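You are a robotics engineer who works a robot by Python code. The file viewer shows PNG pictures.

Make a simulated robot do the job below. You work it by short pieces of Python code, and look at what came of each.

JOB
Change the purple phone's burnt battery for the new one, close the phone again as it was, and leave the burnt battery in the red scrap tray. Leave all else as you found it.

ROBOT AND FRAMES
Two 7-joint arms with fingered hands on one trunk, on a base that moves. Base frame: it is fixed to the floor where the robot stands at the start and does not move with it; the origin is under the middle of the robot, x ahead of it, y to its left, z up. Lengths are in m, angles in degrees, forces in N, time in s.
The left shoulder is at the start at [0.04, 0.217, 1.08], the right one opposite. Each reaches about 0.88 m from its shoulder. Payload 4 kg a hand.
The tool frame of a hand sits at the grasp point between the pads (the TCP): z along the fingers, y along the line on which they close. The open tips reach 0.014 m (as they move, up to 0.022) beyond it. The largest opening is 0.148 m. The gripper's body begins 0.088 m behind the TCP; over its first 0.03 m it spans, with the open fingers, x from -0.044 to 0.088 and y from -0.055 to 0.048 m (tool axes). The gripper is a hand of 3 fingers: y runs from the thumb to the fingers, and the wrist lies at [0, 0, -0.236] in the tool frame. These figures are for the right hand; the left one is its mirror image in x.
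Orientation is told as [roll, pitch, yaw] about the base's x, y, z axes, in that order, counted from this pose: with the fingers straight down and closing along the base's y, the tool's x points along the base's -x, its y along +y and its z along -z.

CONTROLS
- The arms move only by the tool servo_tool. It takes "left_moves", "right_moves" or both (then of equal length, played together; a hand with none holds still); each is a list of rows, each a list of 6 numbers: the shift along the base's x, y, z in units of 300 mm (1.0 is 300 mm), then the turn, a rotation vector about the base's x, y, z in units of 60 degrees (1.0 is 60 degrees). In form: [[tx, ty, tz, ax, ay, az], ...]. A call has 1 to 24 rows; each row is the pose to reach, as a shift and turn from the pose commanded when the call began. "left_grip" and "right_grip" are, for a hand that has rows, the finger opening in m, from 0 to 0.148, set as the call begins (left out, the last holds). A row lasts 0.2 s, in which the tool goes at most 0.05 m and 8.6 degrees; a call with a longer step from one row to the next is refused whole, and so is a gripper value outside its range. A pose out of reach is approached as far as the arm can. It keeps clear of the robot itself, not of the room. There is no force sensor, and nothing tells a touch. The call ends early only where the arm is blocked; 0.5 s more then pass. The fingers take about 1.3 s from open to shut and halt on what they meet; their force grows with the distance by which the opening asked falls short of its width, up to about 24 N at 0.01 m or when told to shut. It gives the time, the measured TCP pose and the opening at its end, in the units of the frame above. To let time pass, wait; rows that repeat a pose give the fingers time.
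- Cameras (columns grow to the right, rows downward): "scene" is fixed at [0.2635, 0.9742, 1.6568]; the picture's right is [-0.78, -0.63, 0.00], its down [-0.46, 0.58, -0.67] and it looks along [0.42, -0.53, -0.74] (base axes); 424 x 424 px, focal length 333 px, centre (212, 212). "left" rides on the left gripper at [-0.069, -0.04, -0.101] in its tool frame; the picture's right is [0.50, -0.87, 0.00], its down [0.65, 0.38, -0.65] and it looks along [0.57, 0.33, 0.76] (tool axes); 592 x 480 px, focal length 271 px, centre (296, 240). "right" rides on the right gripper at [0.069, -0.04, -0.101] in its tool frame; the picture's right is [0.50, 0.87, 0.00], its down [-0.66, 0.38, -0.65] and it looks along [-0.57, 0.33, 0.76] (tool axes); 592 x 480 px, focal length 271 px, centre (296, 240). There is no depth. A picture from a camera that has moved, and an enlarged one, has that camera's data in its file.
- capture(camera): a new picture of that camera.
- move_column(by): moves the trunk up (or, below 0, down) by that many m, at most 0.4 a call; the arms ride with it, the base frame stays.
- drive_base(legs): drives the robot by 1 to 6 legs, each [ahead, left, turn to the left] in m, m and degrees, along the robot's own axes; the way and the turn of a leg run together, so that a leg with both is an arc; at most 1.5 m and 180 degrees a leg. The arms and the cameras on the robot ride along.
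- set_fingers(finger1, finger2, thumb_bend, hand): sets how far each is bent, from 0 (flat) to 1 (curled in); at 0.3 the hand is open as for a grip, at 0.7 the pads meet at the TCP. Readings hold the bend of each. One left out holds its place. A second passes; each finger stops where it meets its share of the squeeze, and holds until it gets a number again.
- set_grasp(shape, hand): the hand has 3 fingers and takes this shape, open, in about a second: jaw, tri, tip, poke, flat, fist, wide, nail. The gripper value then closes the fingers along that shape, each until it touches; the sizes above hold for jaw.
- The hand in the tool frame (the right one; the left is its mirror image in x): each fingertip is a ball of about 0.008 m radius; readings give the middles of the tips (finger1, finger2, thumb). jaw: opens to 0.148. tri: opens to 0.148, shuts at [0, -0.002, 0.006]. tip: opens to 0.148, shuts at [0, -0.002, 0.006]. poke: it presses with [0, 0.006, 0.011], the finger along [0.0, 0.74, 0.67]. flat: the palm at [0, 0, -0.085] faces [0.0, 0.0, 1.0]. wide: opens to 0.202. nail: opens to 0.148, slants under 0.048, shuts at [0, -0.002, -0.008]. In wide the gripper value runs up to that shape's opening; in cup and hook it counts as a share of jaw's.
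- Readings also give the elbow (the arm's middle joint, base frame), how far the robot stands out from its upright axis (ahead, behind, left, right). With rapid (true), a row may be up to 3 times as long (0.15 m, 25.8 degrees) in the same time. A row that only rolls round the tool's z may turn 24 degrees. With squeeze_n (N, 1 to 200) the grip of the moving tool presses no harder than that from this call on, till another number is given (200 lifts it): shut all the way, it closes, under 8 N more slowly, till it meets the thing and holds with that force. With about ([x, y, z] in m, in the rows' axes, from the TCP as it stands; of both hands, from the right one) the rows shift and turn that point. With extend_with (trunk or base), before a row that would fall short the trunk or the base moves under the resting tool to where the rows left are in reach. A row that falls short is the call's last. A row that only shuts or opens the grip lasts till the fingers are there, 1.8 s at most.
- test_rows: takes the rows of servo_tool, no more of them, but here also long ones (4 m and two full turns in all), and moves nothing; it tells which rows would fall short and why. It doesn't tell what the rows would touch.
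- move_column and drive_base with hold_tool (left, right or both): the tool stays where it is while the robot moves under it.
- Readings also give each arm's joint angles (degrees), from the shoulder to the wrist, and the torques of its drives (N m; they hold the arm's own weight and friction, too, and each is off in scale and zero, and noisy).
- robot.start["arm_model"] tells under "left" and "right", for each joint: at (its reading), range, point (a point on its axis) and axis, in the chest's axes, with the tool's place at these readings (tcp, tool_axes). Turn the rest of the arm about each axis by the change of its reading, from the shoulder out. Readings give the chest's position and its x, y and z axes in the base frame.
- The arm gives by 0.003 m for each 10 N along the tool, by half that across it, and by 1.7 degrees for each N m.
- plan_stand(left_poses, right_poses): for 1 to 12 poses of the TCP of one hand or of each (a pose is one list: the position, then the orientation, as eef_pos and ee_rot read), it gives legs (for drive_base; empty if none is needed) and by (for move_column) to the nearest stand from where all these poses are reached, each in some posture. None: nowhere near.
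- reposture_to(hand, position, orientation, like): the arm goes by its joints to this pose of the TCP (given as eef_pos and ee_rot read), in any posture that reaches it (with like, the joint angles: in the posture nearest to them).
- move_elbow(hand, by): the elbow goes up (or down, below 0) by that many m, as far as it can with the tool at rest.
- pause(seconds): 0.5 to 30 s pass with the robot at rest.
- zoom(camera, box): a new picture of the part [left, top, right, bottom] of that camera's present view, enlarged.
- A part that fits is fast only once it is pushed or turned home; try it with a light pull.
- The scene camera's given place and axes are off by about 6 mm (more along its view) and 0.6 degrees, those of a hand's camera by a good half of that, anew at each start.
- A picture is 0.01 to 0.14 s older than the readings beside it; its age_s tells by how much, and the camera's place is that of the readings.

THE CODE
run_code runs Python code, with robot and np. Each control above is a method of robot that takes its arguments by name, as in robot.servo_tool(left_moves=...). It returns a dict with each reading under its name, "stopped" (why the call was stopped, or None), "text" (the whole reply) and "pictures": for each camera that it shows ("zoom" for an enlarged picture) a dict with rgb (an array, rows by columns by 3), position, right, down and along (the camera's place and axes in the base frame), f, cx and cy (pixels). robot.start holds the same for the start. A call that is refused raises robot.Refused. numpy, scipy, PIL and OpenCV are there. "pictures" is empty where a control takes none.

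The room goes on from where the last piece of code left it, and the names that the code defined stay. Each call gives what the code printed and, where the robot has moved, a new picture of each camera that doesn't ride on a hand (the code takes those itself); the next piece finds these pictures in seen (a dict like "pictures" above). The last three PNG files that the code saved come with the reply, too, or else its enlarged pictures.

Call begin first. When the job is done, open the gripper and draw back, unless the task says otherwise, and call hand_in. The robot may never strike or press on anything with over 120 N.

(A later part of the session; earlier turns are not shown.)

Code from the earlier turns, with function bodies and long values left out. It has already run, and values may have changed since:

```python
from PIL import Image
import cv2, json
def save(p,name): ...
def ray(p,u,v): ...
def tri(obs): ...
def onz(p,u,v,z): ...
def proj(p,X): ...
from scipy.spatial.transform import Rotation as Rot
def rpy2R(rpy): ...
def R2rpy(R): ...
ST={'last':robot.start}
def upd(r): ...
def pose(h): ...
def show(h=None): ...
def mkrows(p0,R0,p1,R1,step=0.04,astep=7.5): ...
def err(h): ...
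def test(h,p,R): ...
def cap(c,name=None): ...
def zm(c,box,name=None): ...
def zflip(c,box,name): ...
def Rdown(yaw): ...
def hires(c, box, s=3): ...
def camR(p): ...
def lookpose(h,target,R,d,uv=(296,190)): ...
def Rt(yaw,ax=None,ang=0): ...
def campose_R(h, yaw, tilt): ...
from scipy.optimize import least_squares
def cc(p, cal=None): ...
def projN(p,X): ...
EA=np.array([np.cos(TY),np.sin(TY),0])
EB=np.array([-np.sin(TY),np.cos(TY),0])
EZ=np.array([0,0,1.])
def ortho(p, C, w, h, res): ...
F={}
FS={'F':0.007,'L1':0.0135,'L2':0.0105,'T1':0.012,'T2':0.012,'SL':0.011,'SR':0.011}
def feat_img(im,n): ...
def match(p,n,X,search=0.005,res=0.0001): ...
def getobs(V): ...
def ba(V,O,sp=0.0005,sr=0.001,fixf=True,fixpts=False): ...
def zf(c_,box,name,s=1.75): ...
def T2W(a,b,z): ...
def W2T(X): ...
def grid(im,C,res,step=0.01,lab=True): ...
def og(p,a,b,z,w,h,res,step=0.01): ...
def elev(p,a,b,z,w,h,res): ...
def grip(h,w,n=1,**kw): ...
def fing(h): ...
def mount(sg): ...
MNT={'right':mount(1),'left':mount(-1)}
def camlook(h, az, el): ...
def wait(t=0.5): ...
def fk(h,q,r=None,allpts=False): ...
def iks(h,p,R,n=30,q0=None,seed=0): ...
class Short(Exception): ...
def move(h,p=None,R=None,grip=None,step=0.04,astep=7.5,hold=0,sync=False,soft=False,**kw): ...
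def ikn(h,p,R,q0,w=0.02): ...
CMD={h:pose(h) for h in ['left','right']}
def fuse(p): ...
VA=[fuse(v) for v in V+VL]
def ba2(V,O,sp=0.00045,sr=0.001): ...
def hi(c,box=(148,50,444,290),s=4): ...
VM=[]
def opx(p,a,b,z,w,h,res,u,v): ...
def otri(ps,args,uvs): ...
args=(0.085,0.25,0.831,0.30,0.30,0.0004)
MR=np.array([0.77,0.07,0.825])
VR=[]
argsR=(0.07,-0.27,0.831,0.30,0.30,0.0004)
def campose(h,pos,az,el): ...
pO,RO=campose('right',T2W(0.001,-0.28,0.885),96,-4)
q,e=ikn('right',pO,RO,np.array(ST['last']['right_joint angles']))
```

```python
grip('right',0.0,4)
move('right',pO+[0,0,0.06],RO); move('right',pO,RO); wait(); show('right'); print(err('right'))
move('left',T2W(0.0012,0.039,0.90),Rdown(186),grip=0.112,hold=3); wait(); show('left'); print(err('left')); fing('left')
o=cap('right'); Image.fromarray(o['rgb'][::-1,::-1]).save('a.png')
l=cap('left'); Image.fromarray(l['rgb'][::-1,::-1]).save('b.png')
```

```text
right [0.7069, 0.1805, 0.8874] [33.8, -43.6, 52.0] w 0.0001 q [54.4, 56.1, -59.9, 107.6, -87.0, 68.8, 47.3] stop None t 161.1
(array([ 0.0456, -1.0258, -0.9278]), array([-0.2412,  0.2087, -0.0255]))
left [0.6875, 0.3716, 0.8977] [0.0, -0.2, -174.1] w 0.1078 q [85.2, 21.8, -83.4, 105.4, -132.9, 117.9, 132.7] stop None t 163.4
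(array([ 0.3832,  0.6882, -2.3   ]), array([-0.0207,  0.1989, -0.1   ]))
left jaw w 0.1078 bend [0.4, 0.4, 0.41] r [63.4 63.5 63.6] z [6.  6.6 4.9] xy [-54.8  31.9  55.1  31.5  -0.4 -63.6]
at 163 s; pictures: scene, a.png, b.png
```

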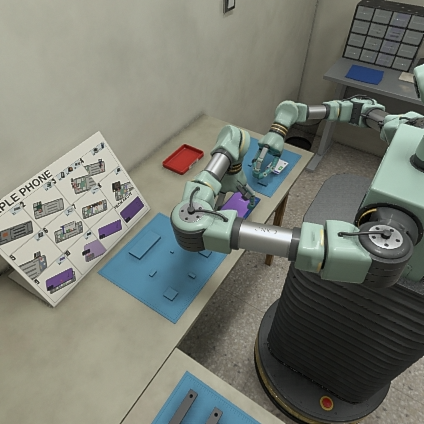

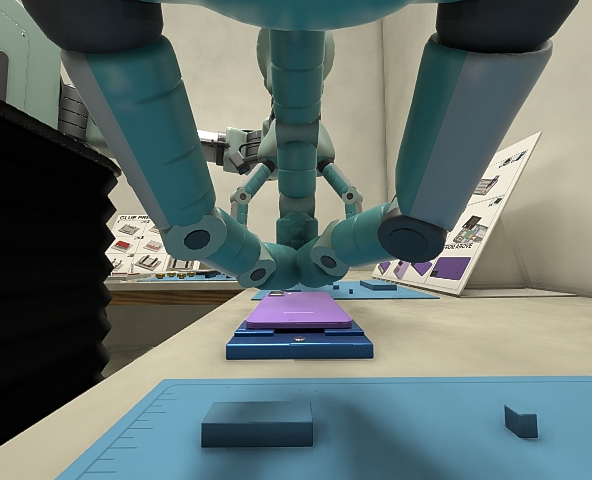

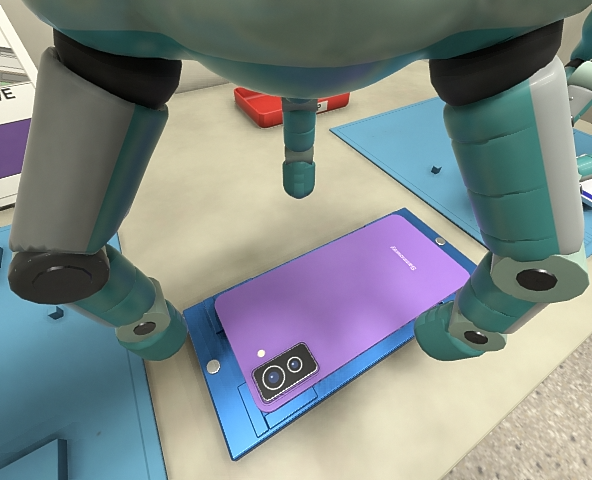

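```python
def locate(p,use=None,sp=0.0006,sr=0.0012,thr=0.75,verbose=True,search=0.004):
    p.pop('dd',None); obs=[]
    for n in (use or FS):
        uv0=projN(p,F[n]); H_,W_=p['rgb'].shape[:2]
        if not(20<uv0[0]<W_-20 and 20<uv0[1]<H_-20): continue
        uv,s=match(p,n,F[n],search=search)
        if s>thr: obs.append((n,uv))
    def res(x):
        p['dd']=x; return np.concatenate([(projN(p,F[n])-uv)/(0.6*p['f']/1085) for n,uv in obs]+[x[:3]/sp,x[3:]/sr])
    s=least_squares(res,np.zeros(6),x_scale=1e-3,loss='soft_l1'); p['dd']=s.x
    if verbose: print('located with',[n for n,_ in obs],'dd',s.x[:3]*1000,np.degrees(s.x[3:]),'res',np.round(np.abs(s.fun[:-6]).max(),2) if obs else None)
    return p
def toolof(p):
    mp,mR=MNT[p['cam']]; dd=p.get('dd',np.zeros(6)); R=Rot.from_rotvec(dd[3:]).as_matrix()@camR(p)@mR.T
    return np.array(p['position'])+dd[:3]-R@mp,R
def where(p,lab=''):
    t,R=toolof(p); print(lab,'tool(T mm)',np.round(W2T(t)*1000,2),'rpy',np.round(R2rpy(R),2),'cmd',np.round(W2T(CMD[p['cam']][0])*1000,2)); return t,R
pO,RO=campose('right',T2W(0.001,-0.28,0.885),96,-11); move('right',pO,RO)
move('left',T2W(0.0012,0.039,0.862),Rdown(186),step=0.01); wait(); show('left')
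l=hi('left',(148,60,444,300),4); locate(l); where(l); Image.fromarray(l['rgb'][::-1,::-1]).save('b.png')
uv=projN(cap('right'),T2W(0.001,0.012,0.842)); print(uv)
OB=[uv[0]-65,uv[1]-40,uv[0]+65,uv[1]+65]
zo=zf('right',OB,'a.png')
```

```text
left [0.688, 0.3704, 0.8617] [0.0, -0.2, -174.2] w 0.1078 q [81.4, 21.5, -85.0, 104.7, -135.5, 115.0, 133.7] stop None t 165.9
located with ['F', 'L1', 'L2', 'T1', 'T2', 'SL'] dd [ 0.172  -0.3146 -0.2636] [-0.0085  0.0024  0.0445] res 0.25
 tool(T mm) [  1.38  38.21 861.66] rpy [  -0.05   -0.18 -174.08] cmd [  1.2  39.  862. ]
[295.3917 143.9197]
at 166 s; pictures: scene, b.png, a.png
```

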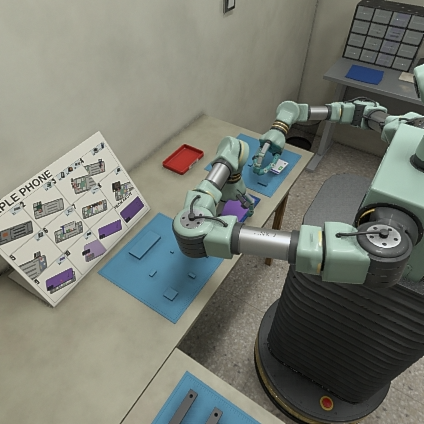

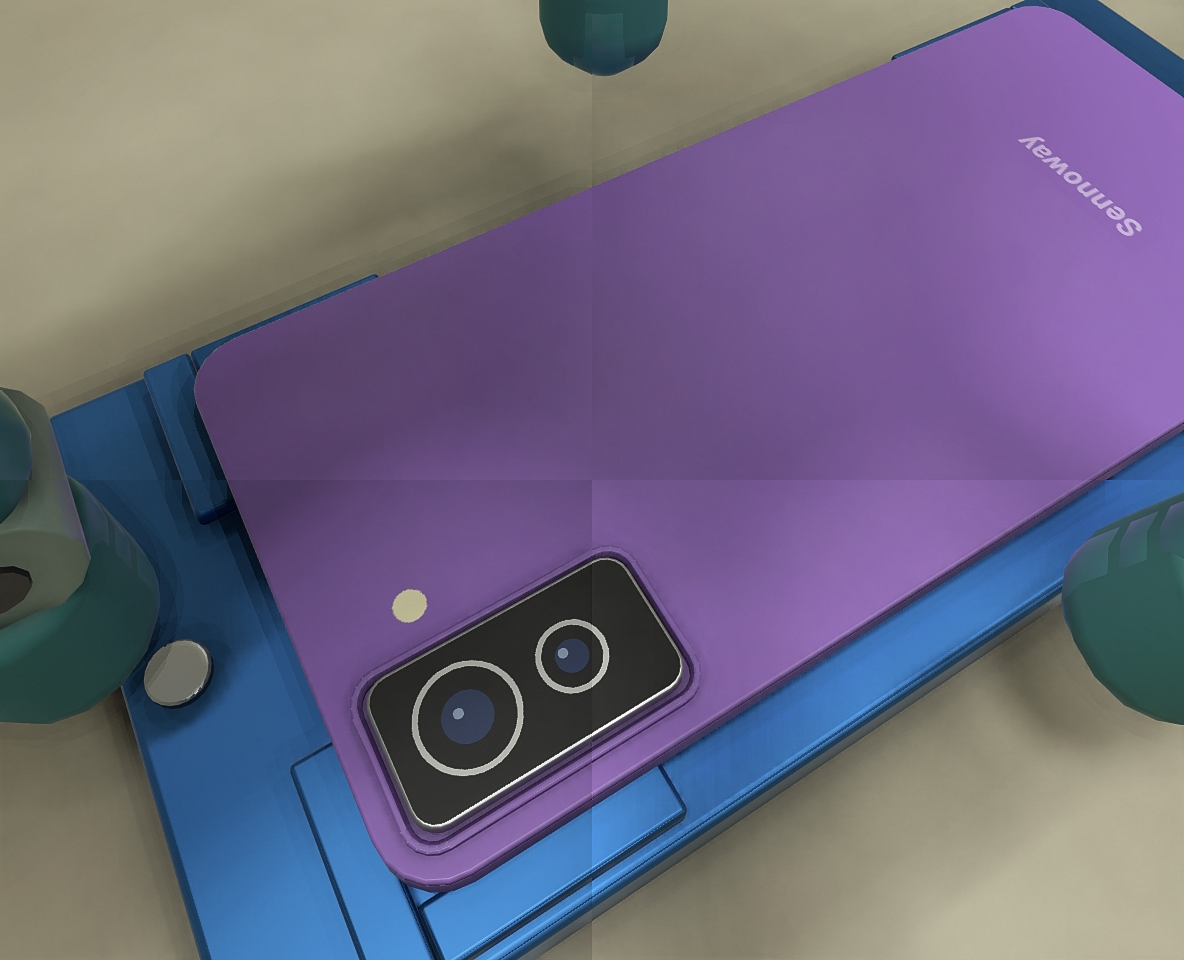

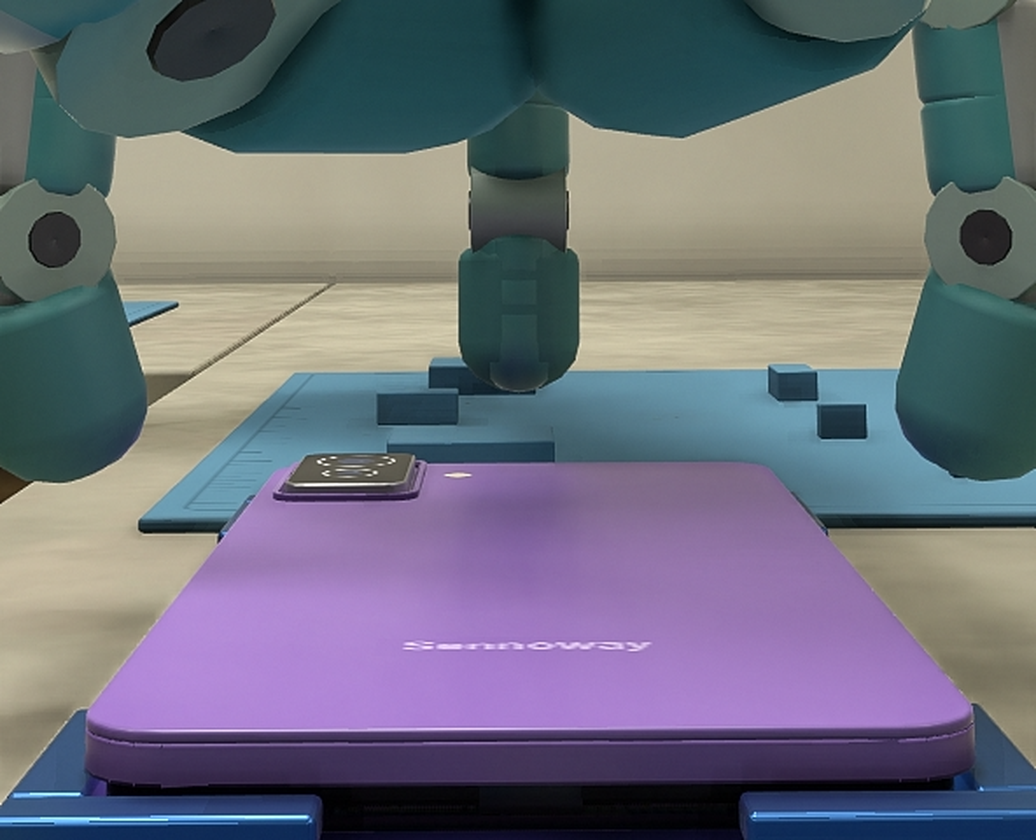

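```python
def elevB(p,a,b,z,w,h,res,step=0.002):
    # view along +b: right = +a
    nu,nv=int(round(w/res)),int(round(h/res))
    uu,vv=np.meshgrid((np.arange(nu)+0.5-nu/2)*res,(np.arange(nv)+0.5-nv/2)*res)
    X=T2W(a,b,z)+uu[...,None]*EA-vv[...,None]*EZ
    m=projN(p,X).astype(np.float32)-0.5
    im=cv2.remap(p['rgb'],m[...,0],m[...,1],cv2.INTER_CUBIC); ov=im.copy()
    for k in np.arange(np.ceil((z-h/2)/step),(z+h/2)/step):
        v=int(nv/2-(k*step-z)/res); cv2.line(ov,(0,v),(nu,v),(255,255,0),1)
        for I in (im,ov): cv2.putText(I,'%d'%round(k*step*1000),(2,v+4),0,0.35,(255,255,0),1)
    for k in np.arange(np.ceil((a-w/2)/0.005),(a+w/2)/0.005):
        u=int(nu/2+(k*0.005-a)/res); cv2.line(ov,(u,0),(u,nv),(255,255,0),1)
        for I in (im,ov): cv2.putText(I,'%d'%round(k*5),(u+2,10),0,0.35,(255,255,0),1)
    return cv2.addWeighted(im,0.8,ov,0.2,0)
def edgepos(p,X0,nrm,tan,L,half=0.002,res=0.00005,fn=lambda im: im[...,0].astype(float)-0.5*im[...,1]):
    s=np.arange(-half,half,res); t=np.linspace(-L/2,L/2,40)
    X=X0+s[None,:,None]*nrm+t[:,None,None]*tan; m=projN(p,X).astype(np.float32)-0.5
    g=fn(cv2.remap(p['rgb'],m[...,0],m[...,1],cv2.INTER_CUBIC)).mean(0); d=np.abs(np.gradient(cv2.GaussianBlur(g[None],(0,0),1.5)[0])); return s[d.argmax()]*1000
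for k in (4,5,14,16):
    v=VA[k]; print(k,[round(x,2) for x in (40+edgepos(v,T2W(0.040,0,0.8392),EA,EB,0.06),-37.6+edgepos(v,T2W(-0.0376,0,0.8392),EA,EB,0.06),84.6+edgepos(v,T2W(0.003,0.0846,0.8392),EB,EA,0.02),-81.6+edgepos(v,T2W(0.003,-0.0816,0.8392),EB,EA,0.02))])
o=hi('right',(uv[0]-98,uv[1]-45,uv[0]+98,uv[1]+35),6)
Image.fromarray(np.vstack([elevB(o,0.001,0.007,0.85,0.14,0.04,0.0001),elevB(o,0.001,-0.0815,0.835,0.14,0.03,0.0001)])).save('a.png')
```

```text
4 [np.float64(40.4), np.float64(-37.4), np.float64(84.75), np.float64(-82.1)]
5 [np.float64(40.45), np.float64(-37.35), np.float64(84.8), np.float64(-82.2)]
14 [np.float64(40.25), np.float64(-37.35), np.float64(85.05), np.float64(-82.05)]
16 [np.float64(40.35), np.float64(-37.55), np.float64(84.85), np.float64(-81.95)]
tile off 1 0 -0.20000000000002272 -0.20000000000004547 1627.7 1627.1
at 166 s; pictures: a.png
```

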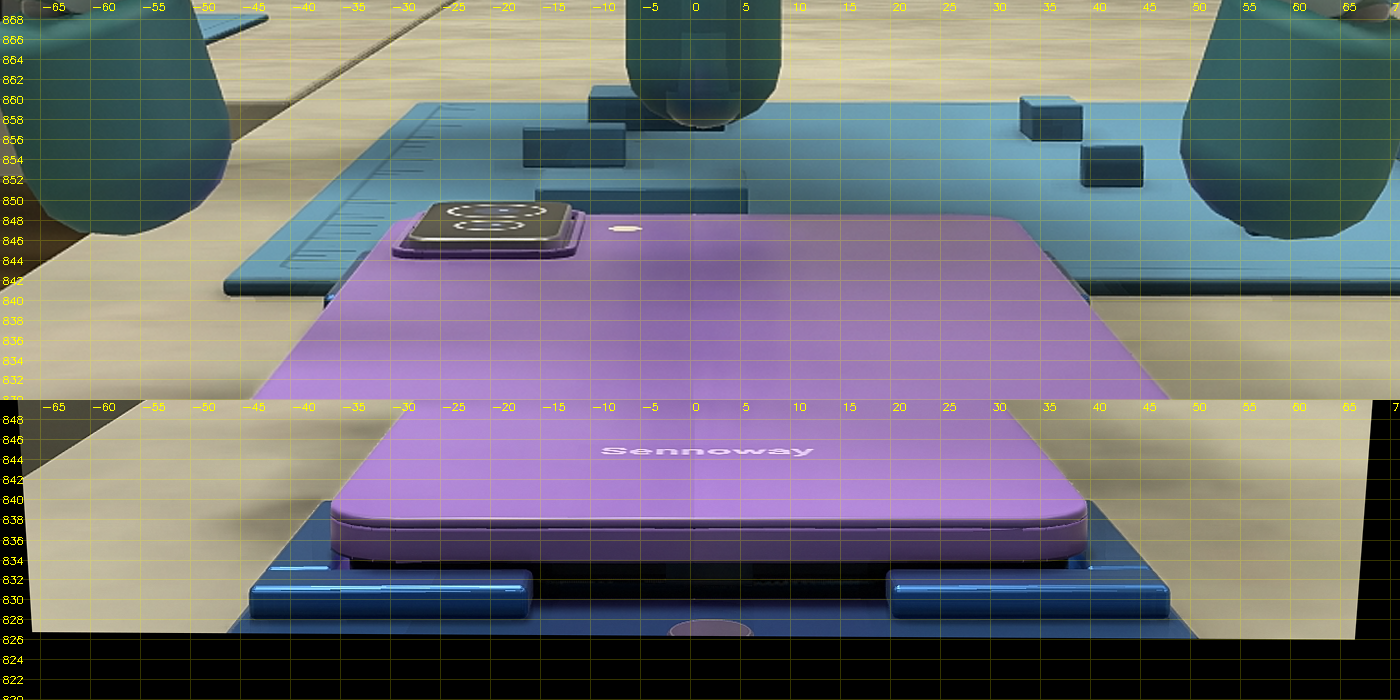

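```python
def Rtilt(R,ax,deg): return Rot.from_rotvec(np.array(ax)*deg,degrees=True).as_matrix()@R
RC=Rtilt(Rdown(186.05),EA,1.2)
move('left',T2W(0.0013,0.0395,0.855),RC,grip=0.103,hold=2); 
move('left',T2W(0.0013,0.0395,0.8475),RC,step=0.004); wait(); show('left'); fing('left')
l=hi('left',(148,120,444,360),4); locate(l); where(l); Image.fromarray(l['rgb'][::-1,::-1]).save('b.png')
zo=zf('right',OB,'a.png')
```

```text
left [0.6868, 0.3718, 0.8452] [-1.2, 0.1, -174.1] w 0.1031 q [80.2, 21.1, -86.4, 104.3, -137.1, 114.3, 134.2] stop None t 168.5
left jaw w 0.1031 bend [0.42, 0.42, 0.42] r [58.5 58.5 59.4] z [6.3 6.  6.3] xy [-50.6  29.4  51.   28.7   0.1 -59.4]
located with ['F', 'L1', 'L2', 'T2'] dd [ 0.1586 -0.0555 -0.1174] [-0.0191 -0.0073  0.0688] res 0.34
 tool(T mm) [  1.12  39.29 845.77] rpy [  -1.2     0.13 -174.08] cmd [  1.3  39.5 847.5]
at 168 s; pictures: scene, b.png, a.png
```

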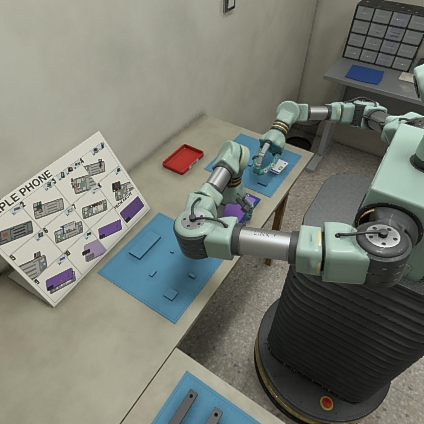

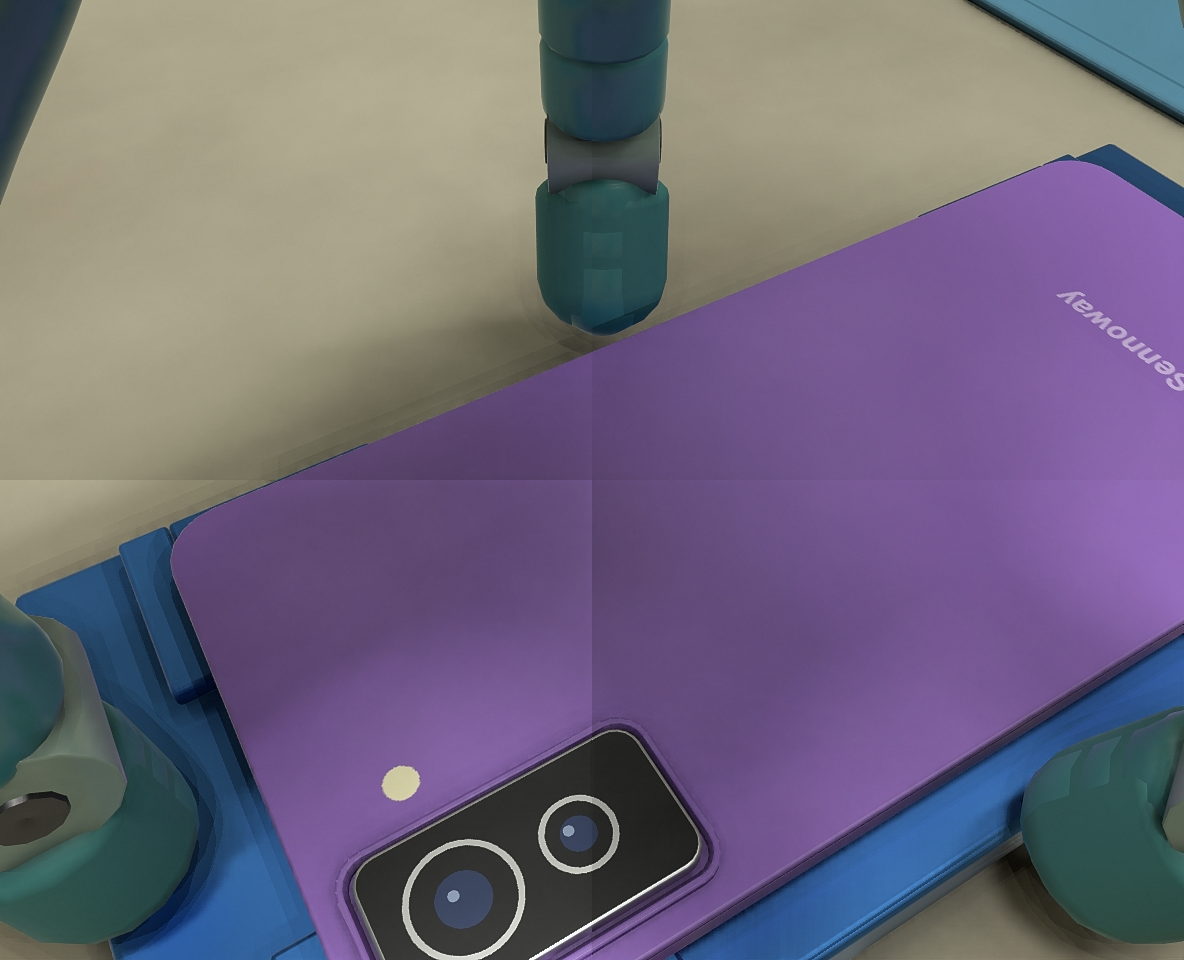

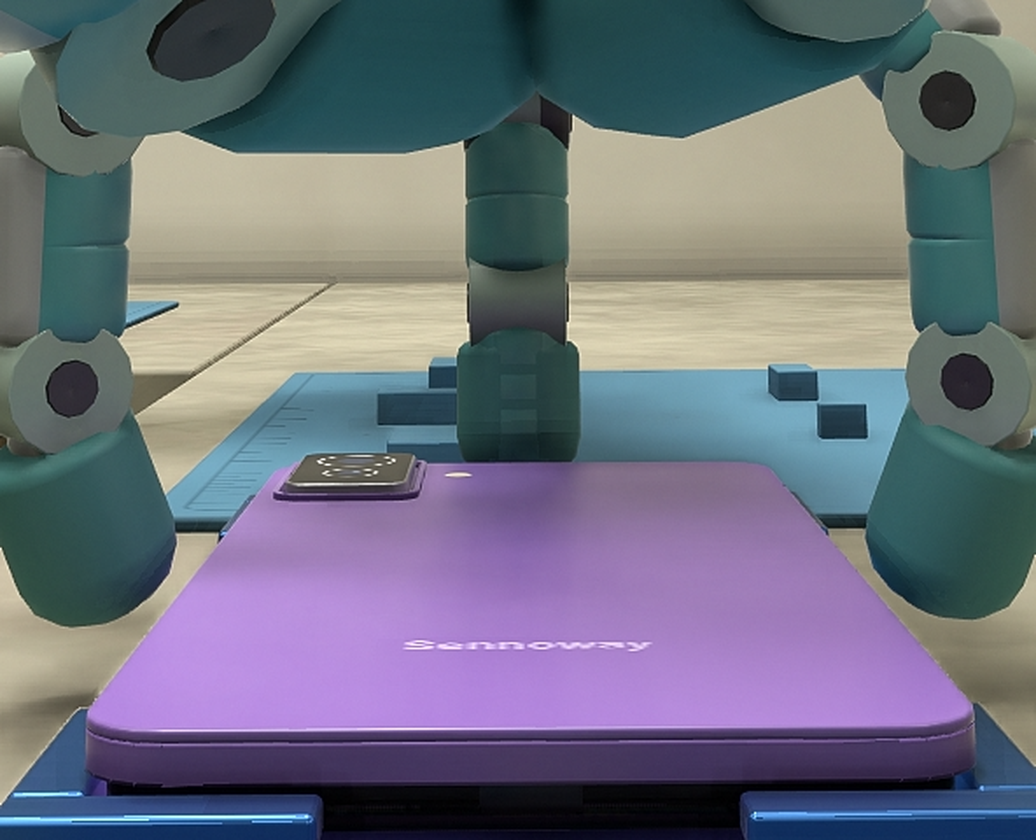

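```python
def rel(h,da=0,db=0,dz=0,**kw): return move(h,CMD[h][0]+(da*EA+db*EB+dz*EZ)/1000,**kw)
rel('left',0.2,0,-0.8); wait()
grip('left',0.0,1,squeeze_n=16); wait(); show('left'); fing('left')
l=hi('left',(148,120,444,360),4); locate(l); where(l); Image.fromarray(l['rgb'][::-1,::-1]).save('b.png')
zo=zf('right',OB,'a.png'); print(ST['last']['left_joint torques'])
```

```text
left [0.6874, 0.372, 0.8441] [-1.4, 0.1, -173.9] w 0.0858 q [80.2, 21.1, -86.5, 104.2, -137.2, 114.3, 134.2] stop None t 175.4
left jaw w 0.0858 bend [0.46, 0.46, 0.48] r [52.6 52.8 49. ] z [5.4 6.1 5.7] xy [-46.6  24.4  46.7  24.7   0.2 -49. ]
located with ['F', 'L1', 'L2', 'T2'] dd [0.3763 1.0485 0.6668] [ 0.0125 -0.0118 -0.0377] res 0.34
 tool(T mm) [  1.71  40.91 844.98] rpy [  -1.3     0.19 -174.02] cmd [  1.5  39.5 846.7]
[15.98, -1.7, 6.6, 1.71, 0.39, -0.42, -0.18]
at 179 s; pictures: scene, b.png, a.png
```

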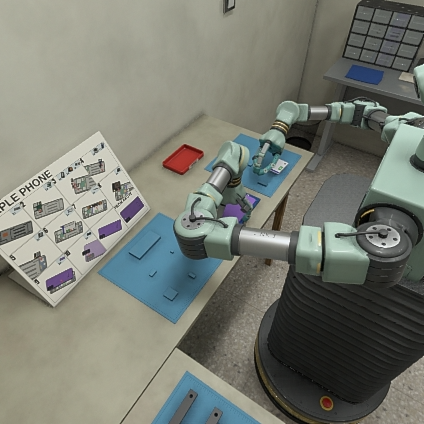

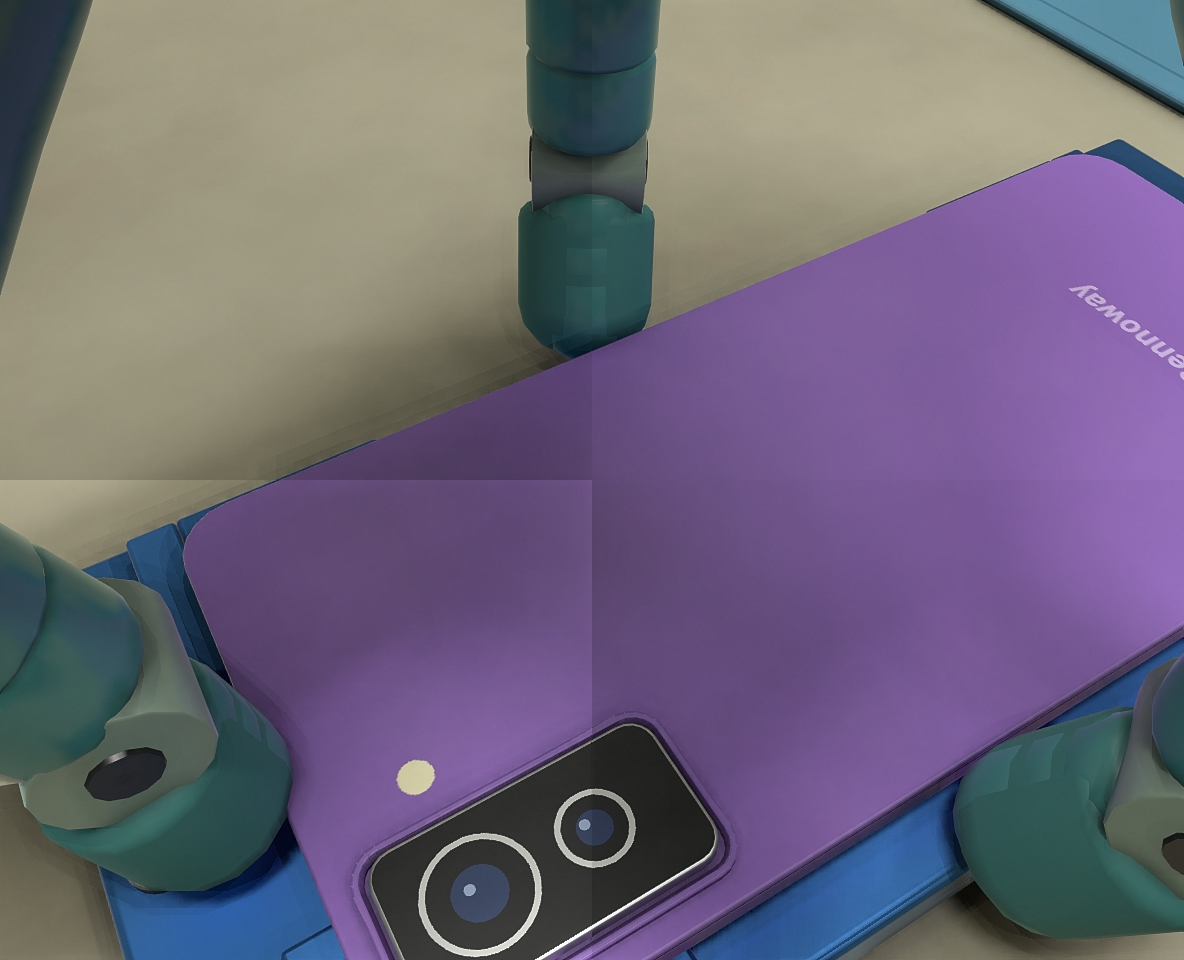

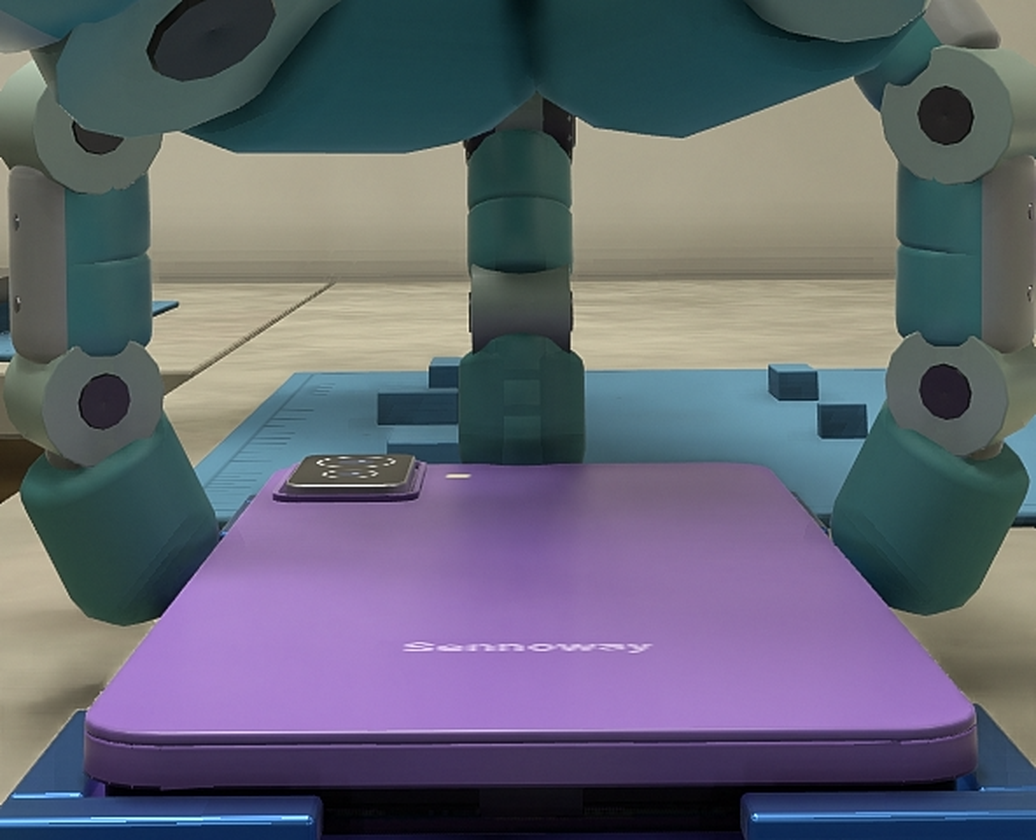

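```python
rel('left',0,0,4,step=0.001); wait(); show('left'); fing('left'); print(ST['last']['left_joint torques'])
l=hi('left',(148,120,444,360),4); Image.fromarray(l['rgb'][::-1,::-1]).save('b.png')
zo=zf('right',OB,'a.png')
```

```text
left [0.6882, 0.3717, 0.8519] [-0.7, 0.3, -174.0] w 0.0702 q [80.6, 21.5, -85.9, 104.8, -136.7, 114.4, 134.2] stop None t 183.1
left jaw w 0.0702 bend [0.5, 0.5, 0.52] r [45.9 44.9 40. ] z [4.5 6.  5.6] xy [-41.7  19.2  40.5  19.5   0.6 -40. ]
[15.21, -0.88, 5.42, 1.8, 0.65, 0.25, -0.17]
at 183 s; pictures: scene, b.png, a.png
```

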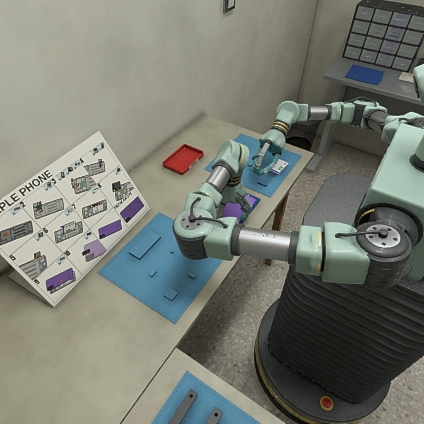

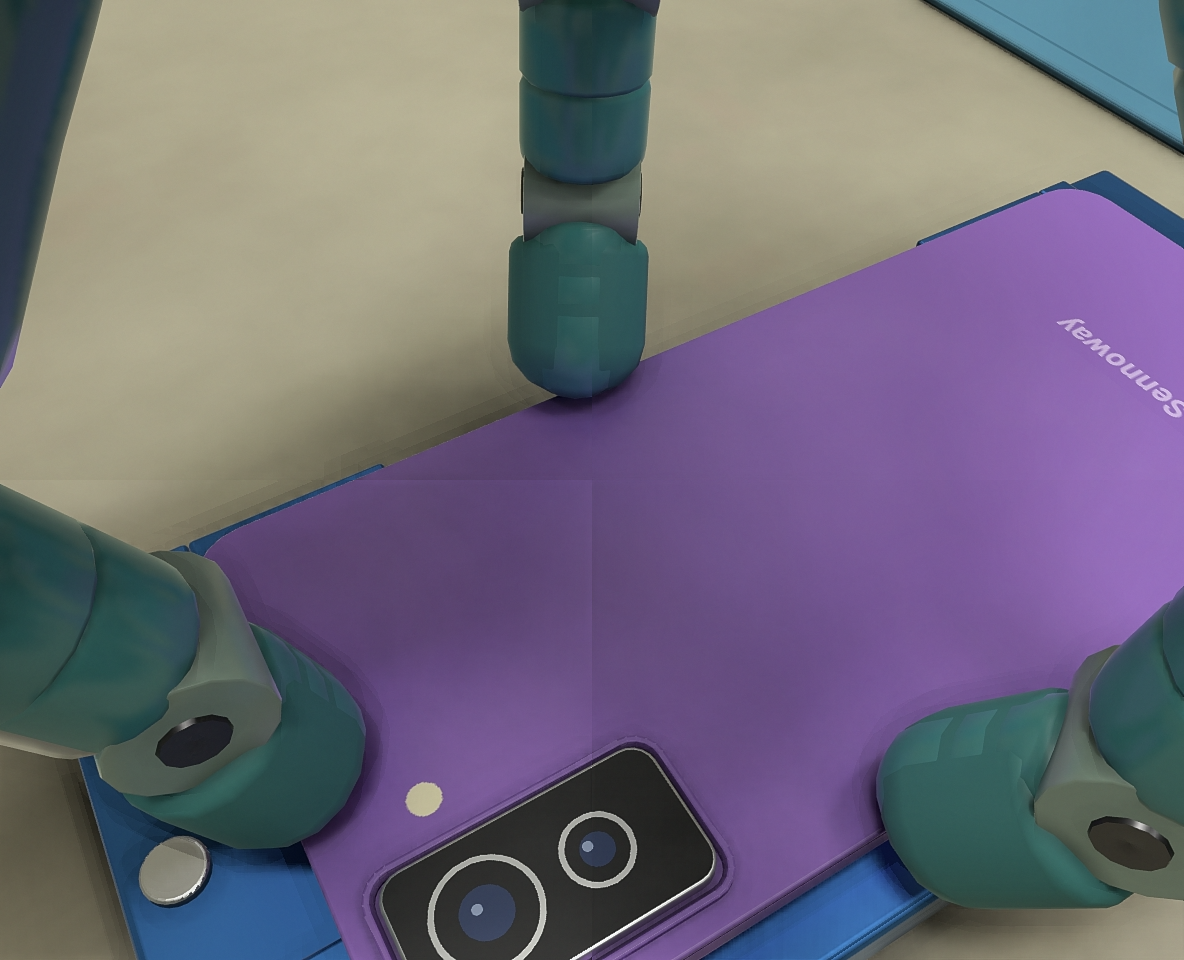

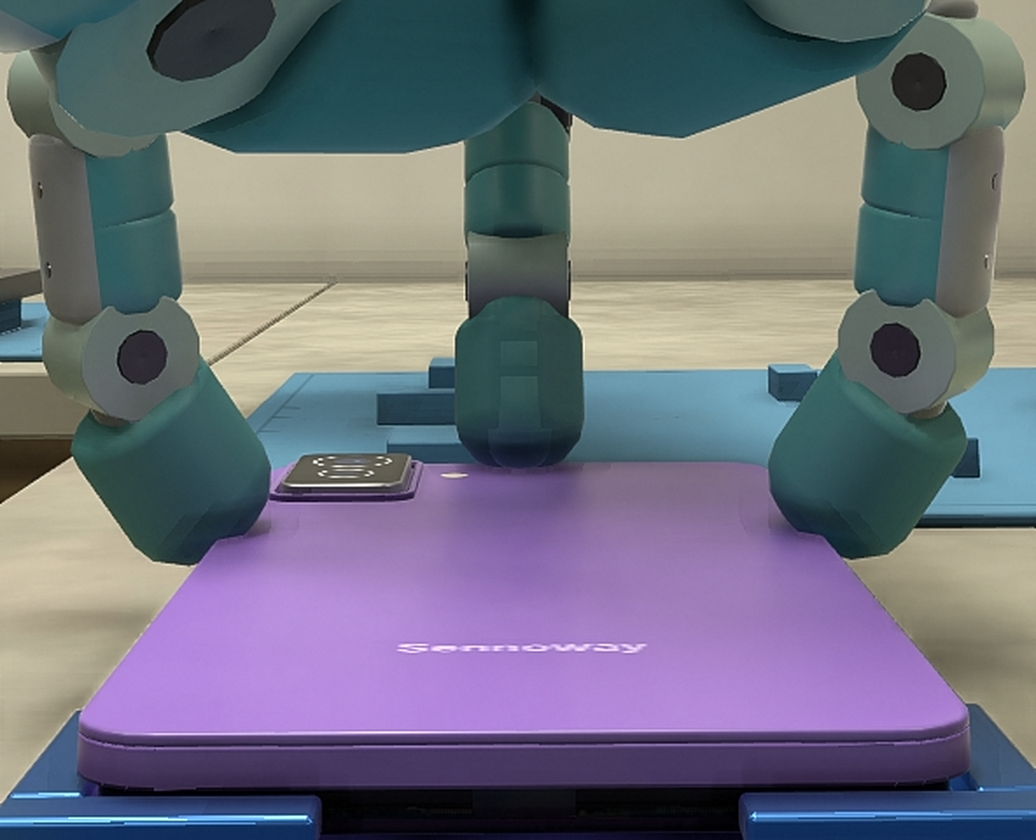

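```python
move('left',CMD['left'][0]+[0,0,0.004],grip=0.12,hold=5); wait(); show('left'); fing('left'); print(ST['last']['left_joint torques'])
l=hi('left',(148,120,444,360),4); locate(l); where(l); Image.fromarray(l['rgb'][::-1,::-1]).save('b.png')
zo=zf('right',OB,'a.png')
```

```text
left [0.687, 0.3706, 0.8546] [-1.2, 0.2, -174.1] w 0.1205 q [81.0, 21.3, -86.1, 104.8, -136.5, 114.9, 134.1] stop None t 184.9
left jaw w 0.1205 bend [0.37, 0.37, 0.38] r [69.  68.1 68.1] z [5.7 6.1 5.8] xy [-60.   34.1  59.   34.   -0.3 -68.1]
[16.4, -0.23, 6.35, 1.2, 0.12, -0.12, -0.19]
located with ['F', 'L2', 'T2', 'SL'] dd [ 0.1282  1.6896 -1.1835] [-0.0498  0.0171  0.0472] res 8.0
 tool(T mm) [  0.79  40.86 853.27] rpy [  -1.14    0.16 -174.06] cmd [  1.5  39.5 854.7]
at 185 s; pictures: scene, b.png, a.png
```

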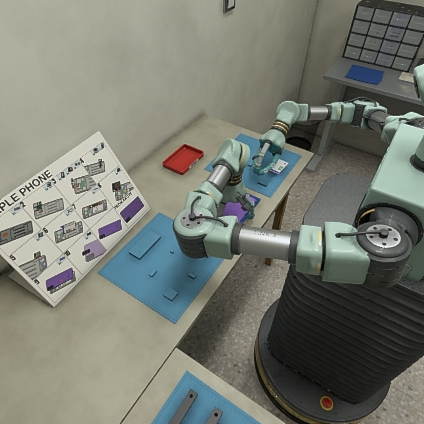

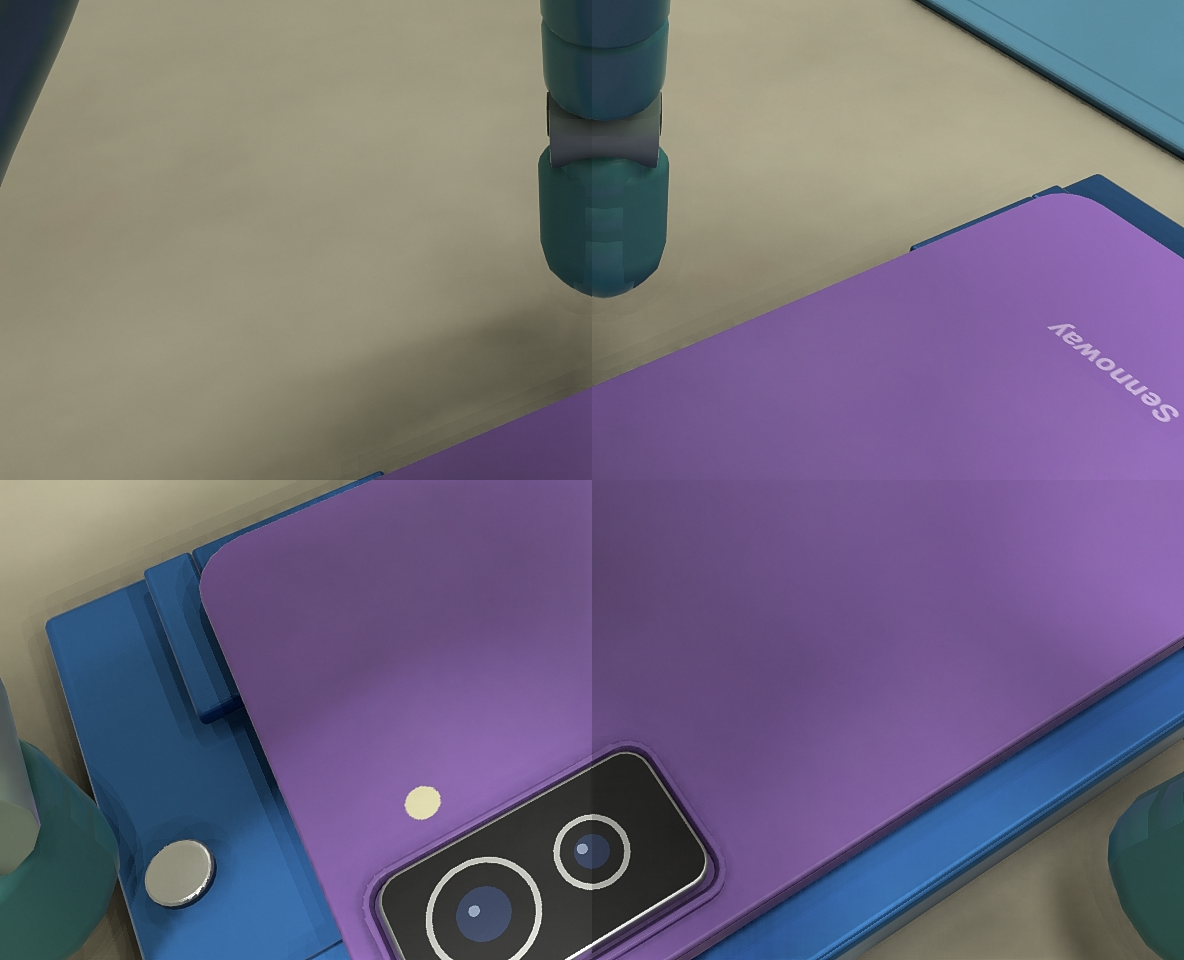

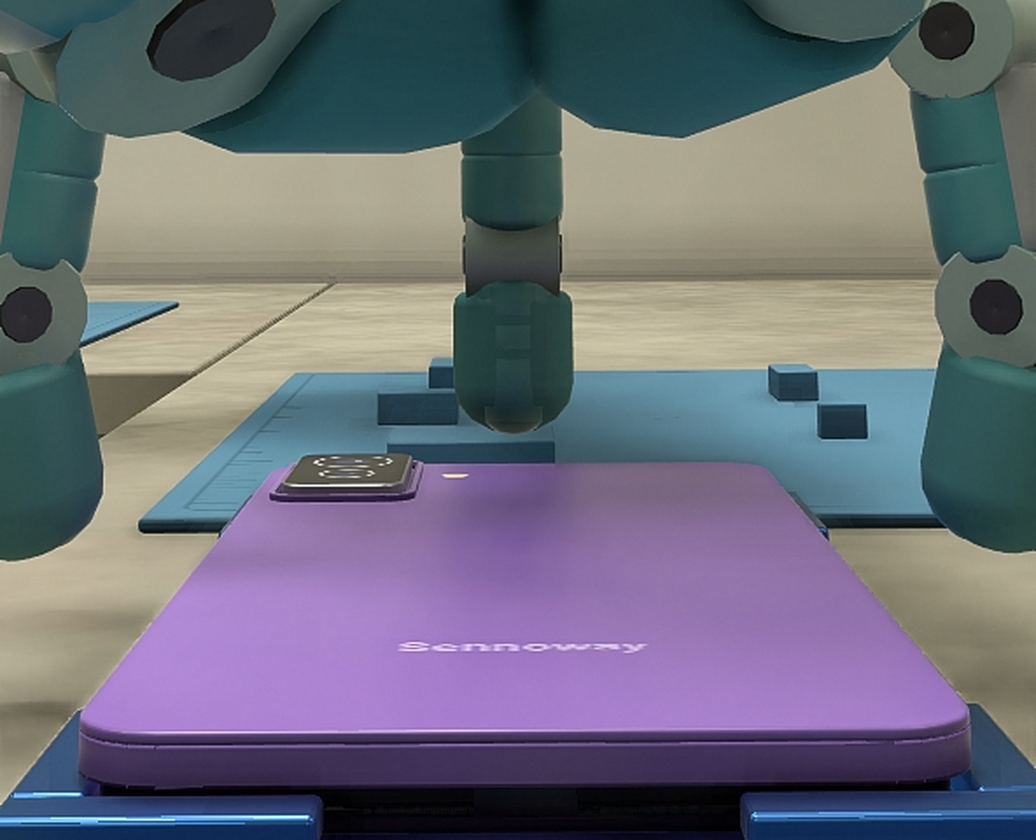

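```python
RC=Rtilt(Rdown(186.05),EA,2.0)
move('left',T2W(0.0010,0.035,0.8547),RC,grip=0.106,hold=2,squeeze_n=24)
upd(robot.set_fingers(thumb_bend=0.36,hand='left')); fing('left')
move('left',T2W(0.0010,0.035,0.8458),RC,step=0.003); wait(); show('left'); fing('left'); print(ST['last']['left_joint torques'])
def side(name=None,a=0.001,b=0.008,z=0.842,w=0.13,h=0.035,res=0.0001,cam='right'):
    c0=cap(cam); uv=projN(c0,T2W(a,b,z)); d=np.linalg.norm(T2W(a,b,z)-c0['position']); hw=w/2/d*271.3*1.05
    o=hi(cam,(uv[0]-hw,uv[1]-40,uv[0]+hw-0.1,uv[1]+39.9),5.99)
    o['dd']=np.array([*OFF,0,0,0]); im=elevB(o,a,b,z,w,h,res)
    if name: Image.fromarray(im).save(name)
    return im
OFF=T2W(0.0005,0,0.0011)-T2W(0,0,0)
s1=side()
upd(robot.set_fingers(finger1=0.7,finger2=0.7,hand='left')); wait(); show('left'); fing('left'); print(ST['last']['left_joint torques'])
s2=side()
Image.fromarray(np.vstack([s1,s2])).save('a.png')
```

```text
left fingers w 0.0995 bend [0.42, 0.41, 0.37] r [60.7 60.5 70.7] z [5.5 6.5 7.5] xy [-53.   29.6  52.9  29.3  -0.5 -70.7]
left [0.687, 0.3665, 0.8456] [-2.0, 0.1, -174.0] w 0.0992 q [80.5, 19.9, -87.0, 103.7, -137.4, 114.8, 134.6] stop None t 188.6
left fingers w 0.0992 bend [0.42, 0.41, 0.37] r [60.7 60.5 70.7] z [5.5 6.5 7.5] xy [-53.   29.6  52.9  29.3  -0.5 -70.7]
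[16.7, -0.08, 6.4, 1.33, 0.14, -0.09, -0.19]
left [0.6878, 0.3645, 0.8499] [-1.6, 0.1, -173.9] w 0.0927 q [80.7, 20.1, -86.5, 103.7, -137.0, 114.8, 134.3] stop None t 190.1
left fingers w 0.0927 bend [0.45, 0.44, 0.37] r [51.6 53.3 71.4] z [12.4 12.   5.8] xy [-45.   25.2  46.6  25.8  -0.5 -71.4]
[13.12, 0.25, 3.72, 0.77, -0.12, -0.17, -0.19]
at 190 s; pictures: scene, a.png
```

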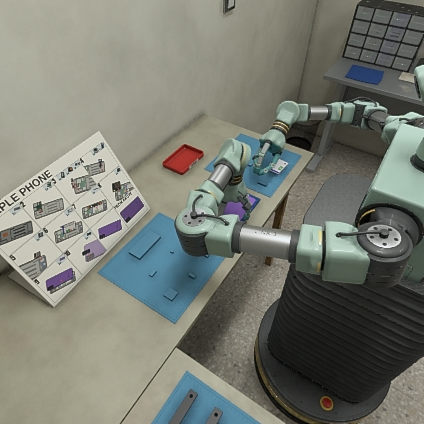

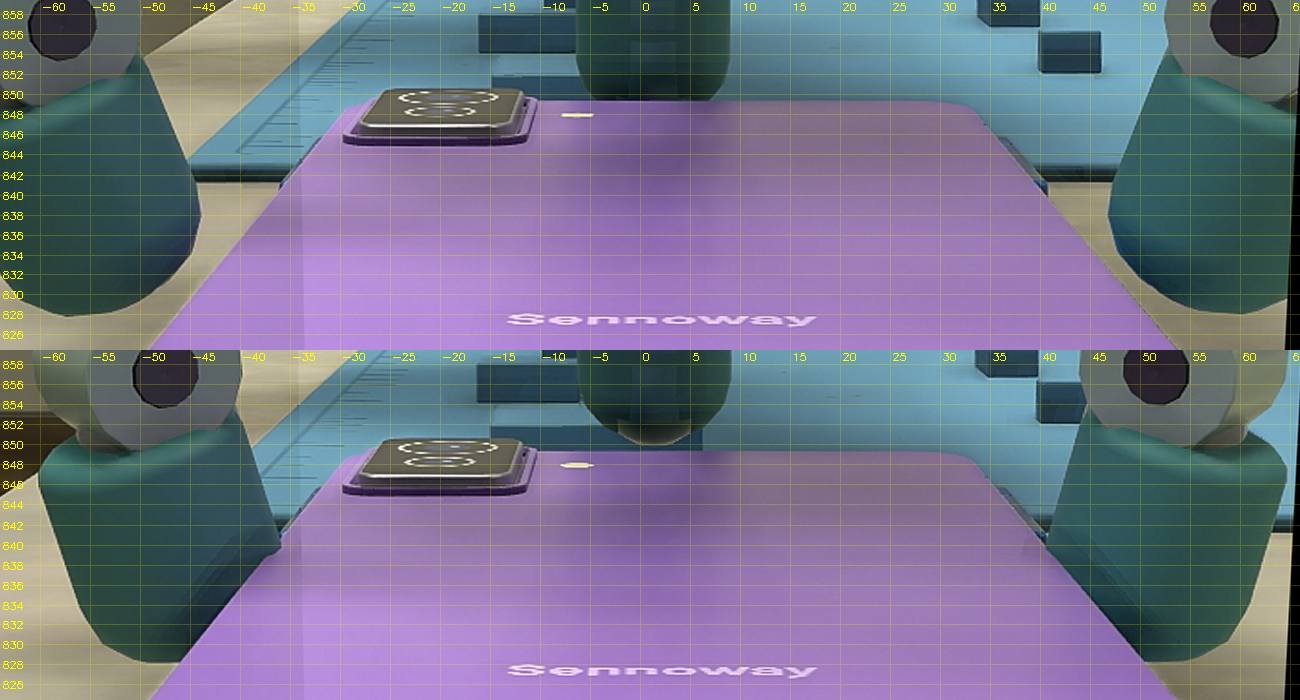

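```python
def st(h):
    r=ST['last']; p,R=pose(h); t=np.array(r[h+'_fingertips']); W=np.array([W2T(p+R@x) for x in t])*1000
    print(h,'tcp',np.round(W2T(p)*1000,1),'cmd',np.round(W2T(CMD[h][0])*1000,1),'rot',r[h+'_ee_rot'],'bend',r[h+'_bend'],'tips',np.round(W,1).tolist(),'tq',r[h+'_joint torques'])
st('left')
rel('left',0,0,4,step=0.002); wait(); st('left'); s1=side()
upd(robot.set_fingers(finger1=0.7,finger2=0.7,hand='left')); wait(); st('left'); s2=side()
Image.fromarray(np.vstack([s1,s2])).save('a.png')
```

```text
left tcp [  1.2  32.6 849.9] cmd [  1.   35.  845.8] rot [-1.6, 0.1, -173.9] bend [0.45, 0.44, 0.37] tips [[-43.7, 7.6, 836.7], [47.9, 7.2, 837.3], [0.6, 104.1, 846.1]] tq [13.12, 0.25, 3.72, 0.77, -0.12, -0.17, -0.19]
left tcp [  0.9  32.7 850.4] cmd [  1.   35.  849.8] rot [-1.8, 0.2, -174.1] bend [0.45, 0.44, 0.37] tips [[-44.6, 7.0, 837.4], [47.5, 7.2, 837.8], [0.6, 104.2, 846.8]] tq [15.91, -0.64, 5.29, 0.99, 0.05, -0.03, -0.2]
left tcp [  0.3  34.4 848.3] cmd [  1.   35.  849.8] rot [-1.8, 0.1, -174.1] bend [0.46, 0.44, 0.37] tips [[-44.5, 9.7, 837.5], [48.1, 8.0, 837.7], [-0.1, 105.9, 844.7]] tq [16.06, 0.49, 5.39, 0.96, -0.01, 0.34, -0.21]
tile off 1 0 -0.700000000000017 0.0 1623.6 1623.6
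at 193 s; pictures: scene, a.png
```

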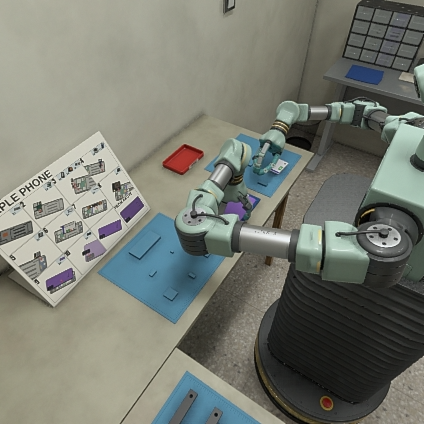

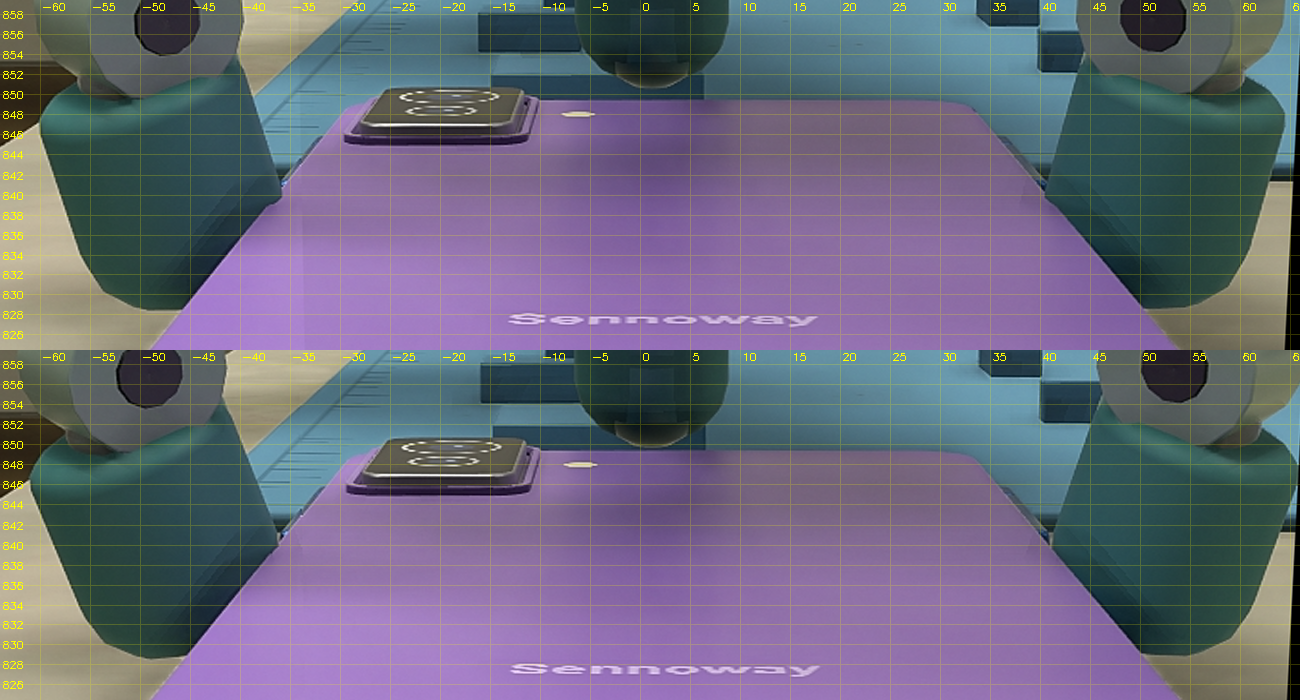

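```python
ims=[]
for i in range(2):
    rel('left',0,0,2,step=0.001); wait(); st('left'); ims.append(side())
Image.fromarray(np.vstack(ims)).save('a.png')
zo=zf('right',OB,'b.png')
```

```text
left tcp [  1.5  36.3 850.2] cmd [  1.   35.  851.8] rot [-2.0, 0.1, -174.0] bend [0.47, 0.46, 0.37] tips [[-41.6, 13.4, 839.8], [47.8, 12.4, 838.6], [1.0, 107.9, 846.9]] tq [17.33, -0.44, 6.41, 0.65, 0.02, 0.0, -0.19]
tile off 1 0 -0.20000000000001705 0.6000000000000227 1623.9 1625.5
left tcp [  1.6  35.4 854.5] cmd [  1.   35.  853.8] rot [-1.9, 0.0, -173.9] bend [0.5, 0.49, 0.37] tips [[-37.9, 16.2, 846.4], [41.6, 13.3, 846.5], [1.4, 108.4, 850.6]] tq [15.63, 0.06, 5.39, 0.85, -0.05, 0.04, -0.17]
tile off 1 0 -0.19999999999998863 0.6000000000000227 1623.9 1625.5
at 196 s; pictures: scene, a.png, b.png
```

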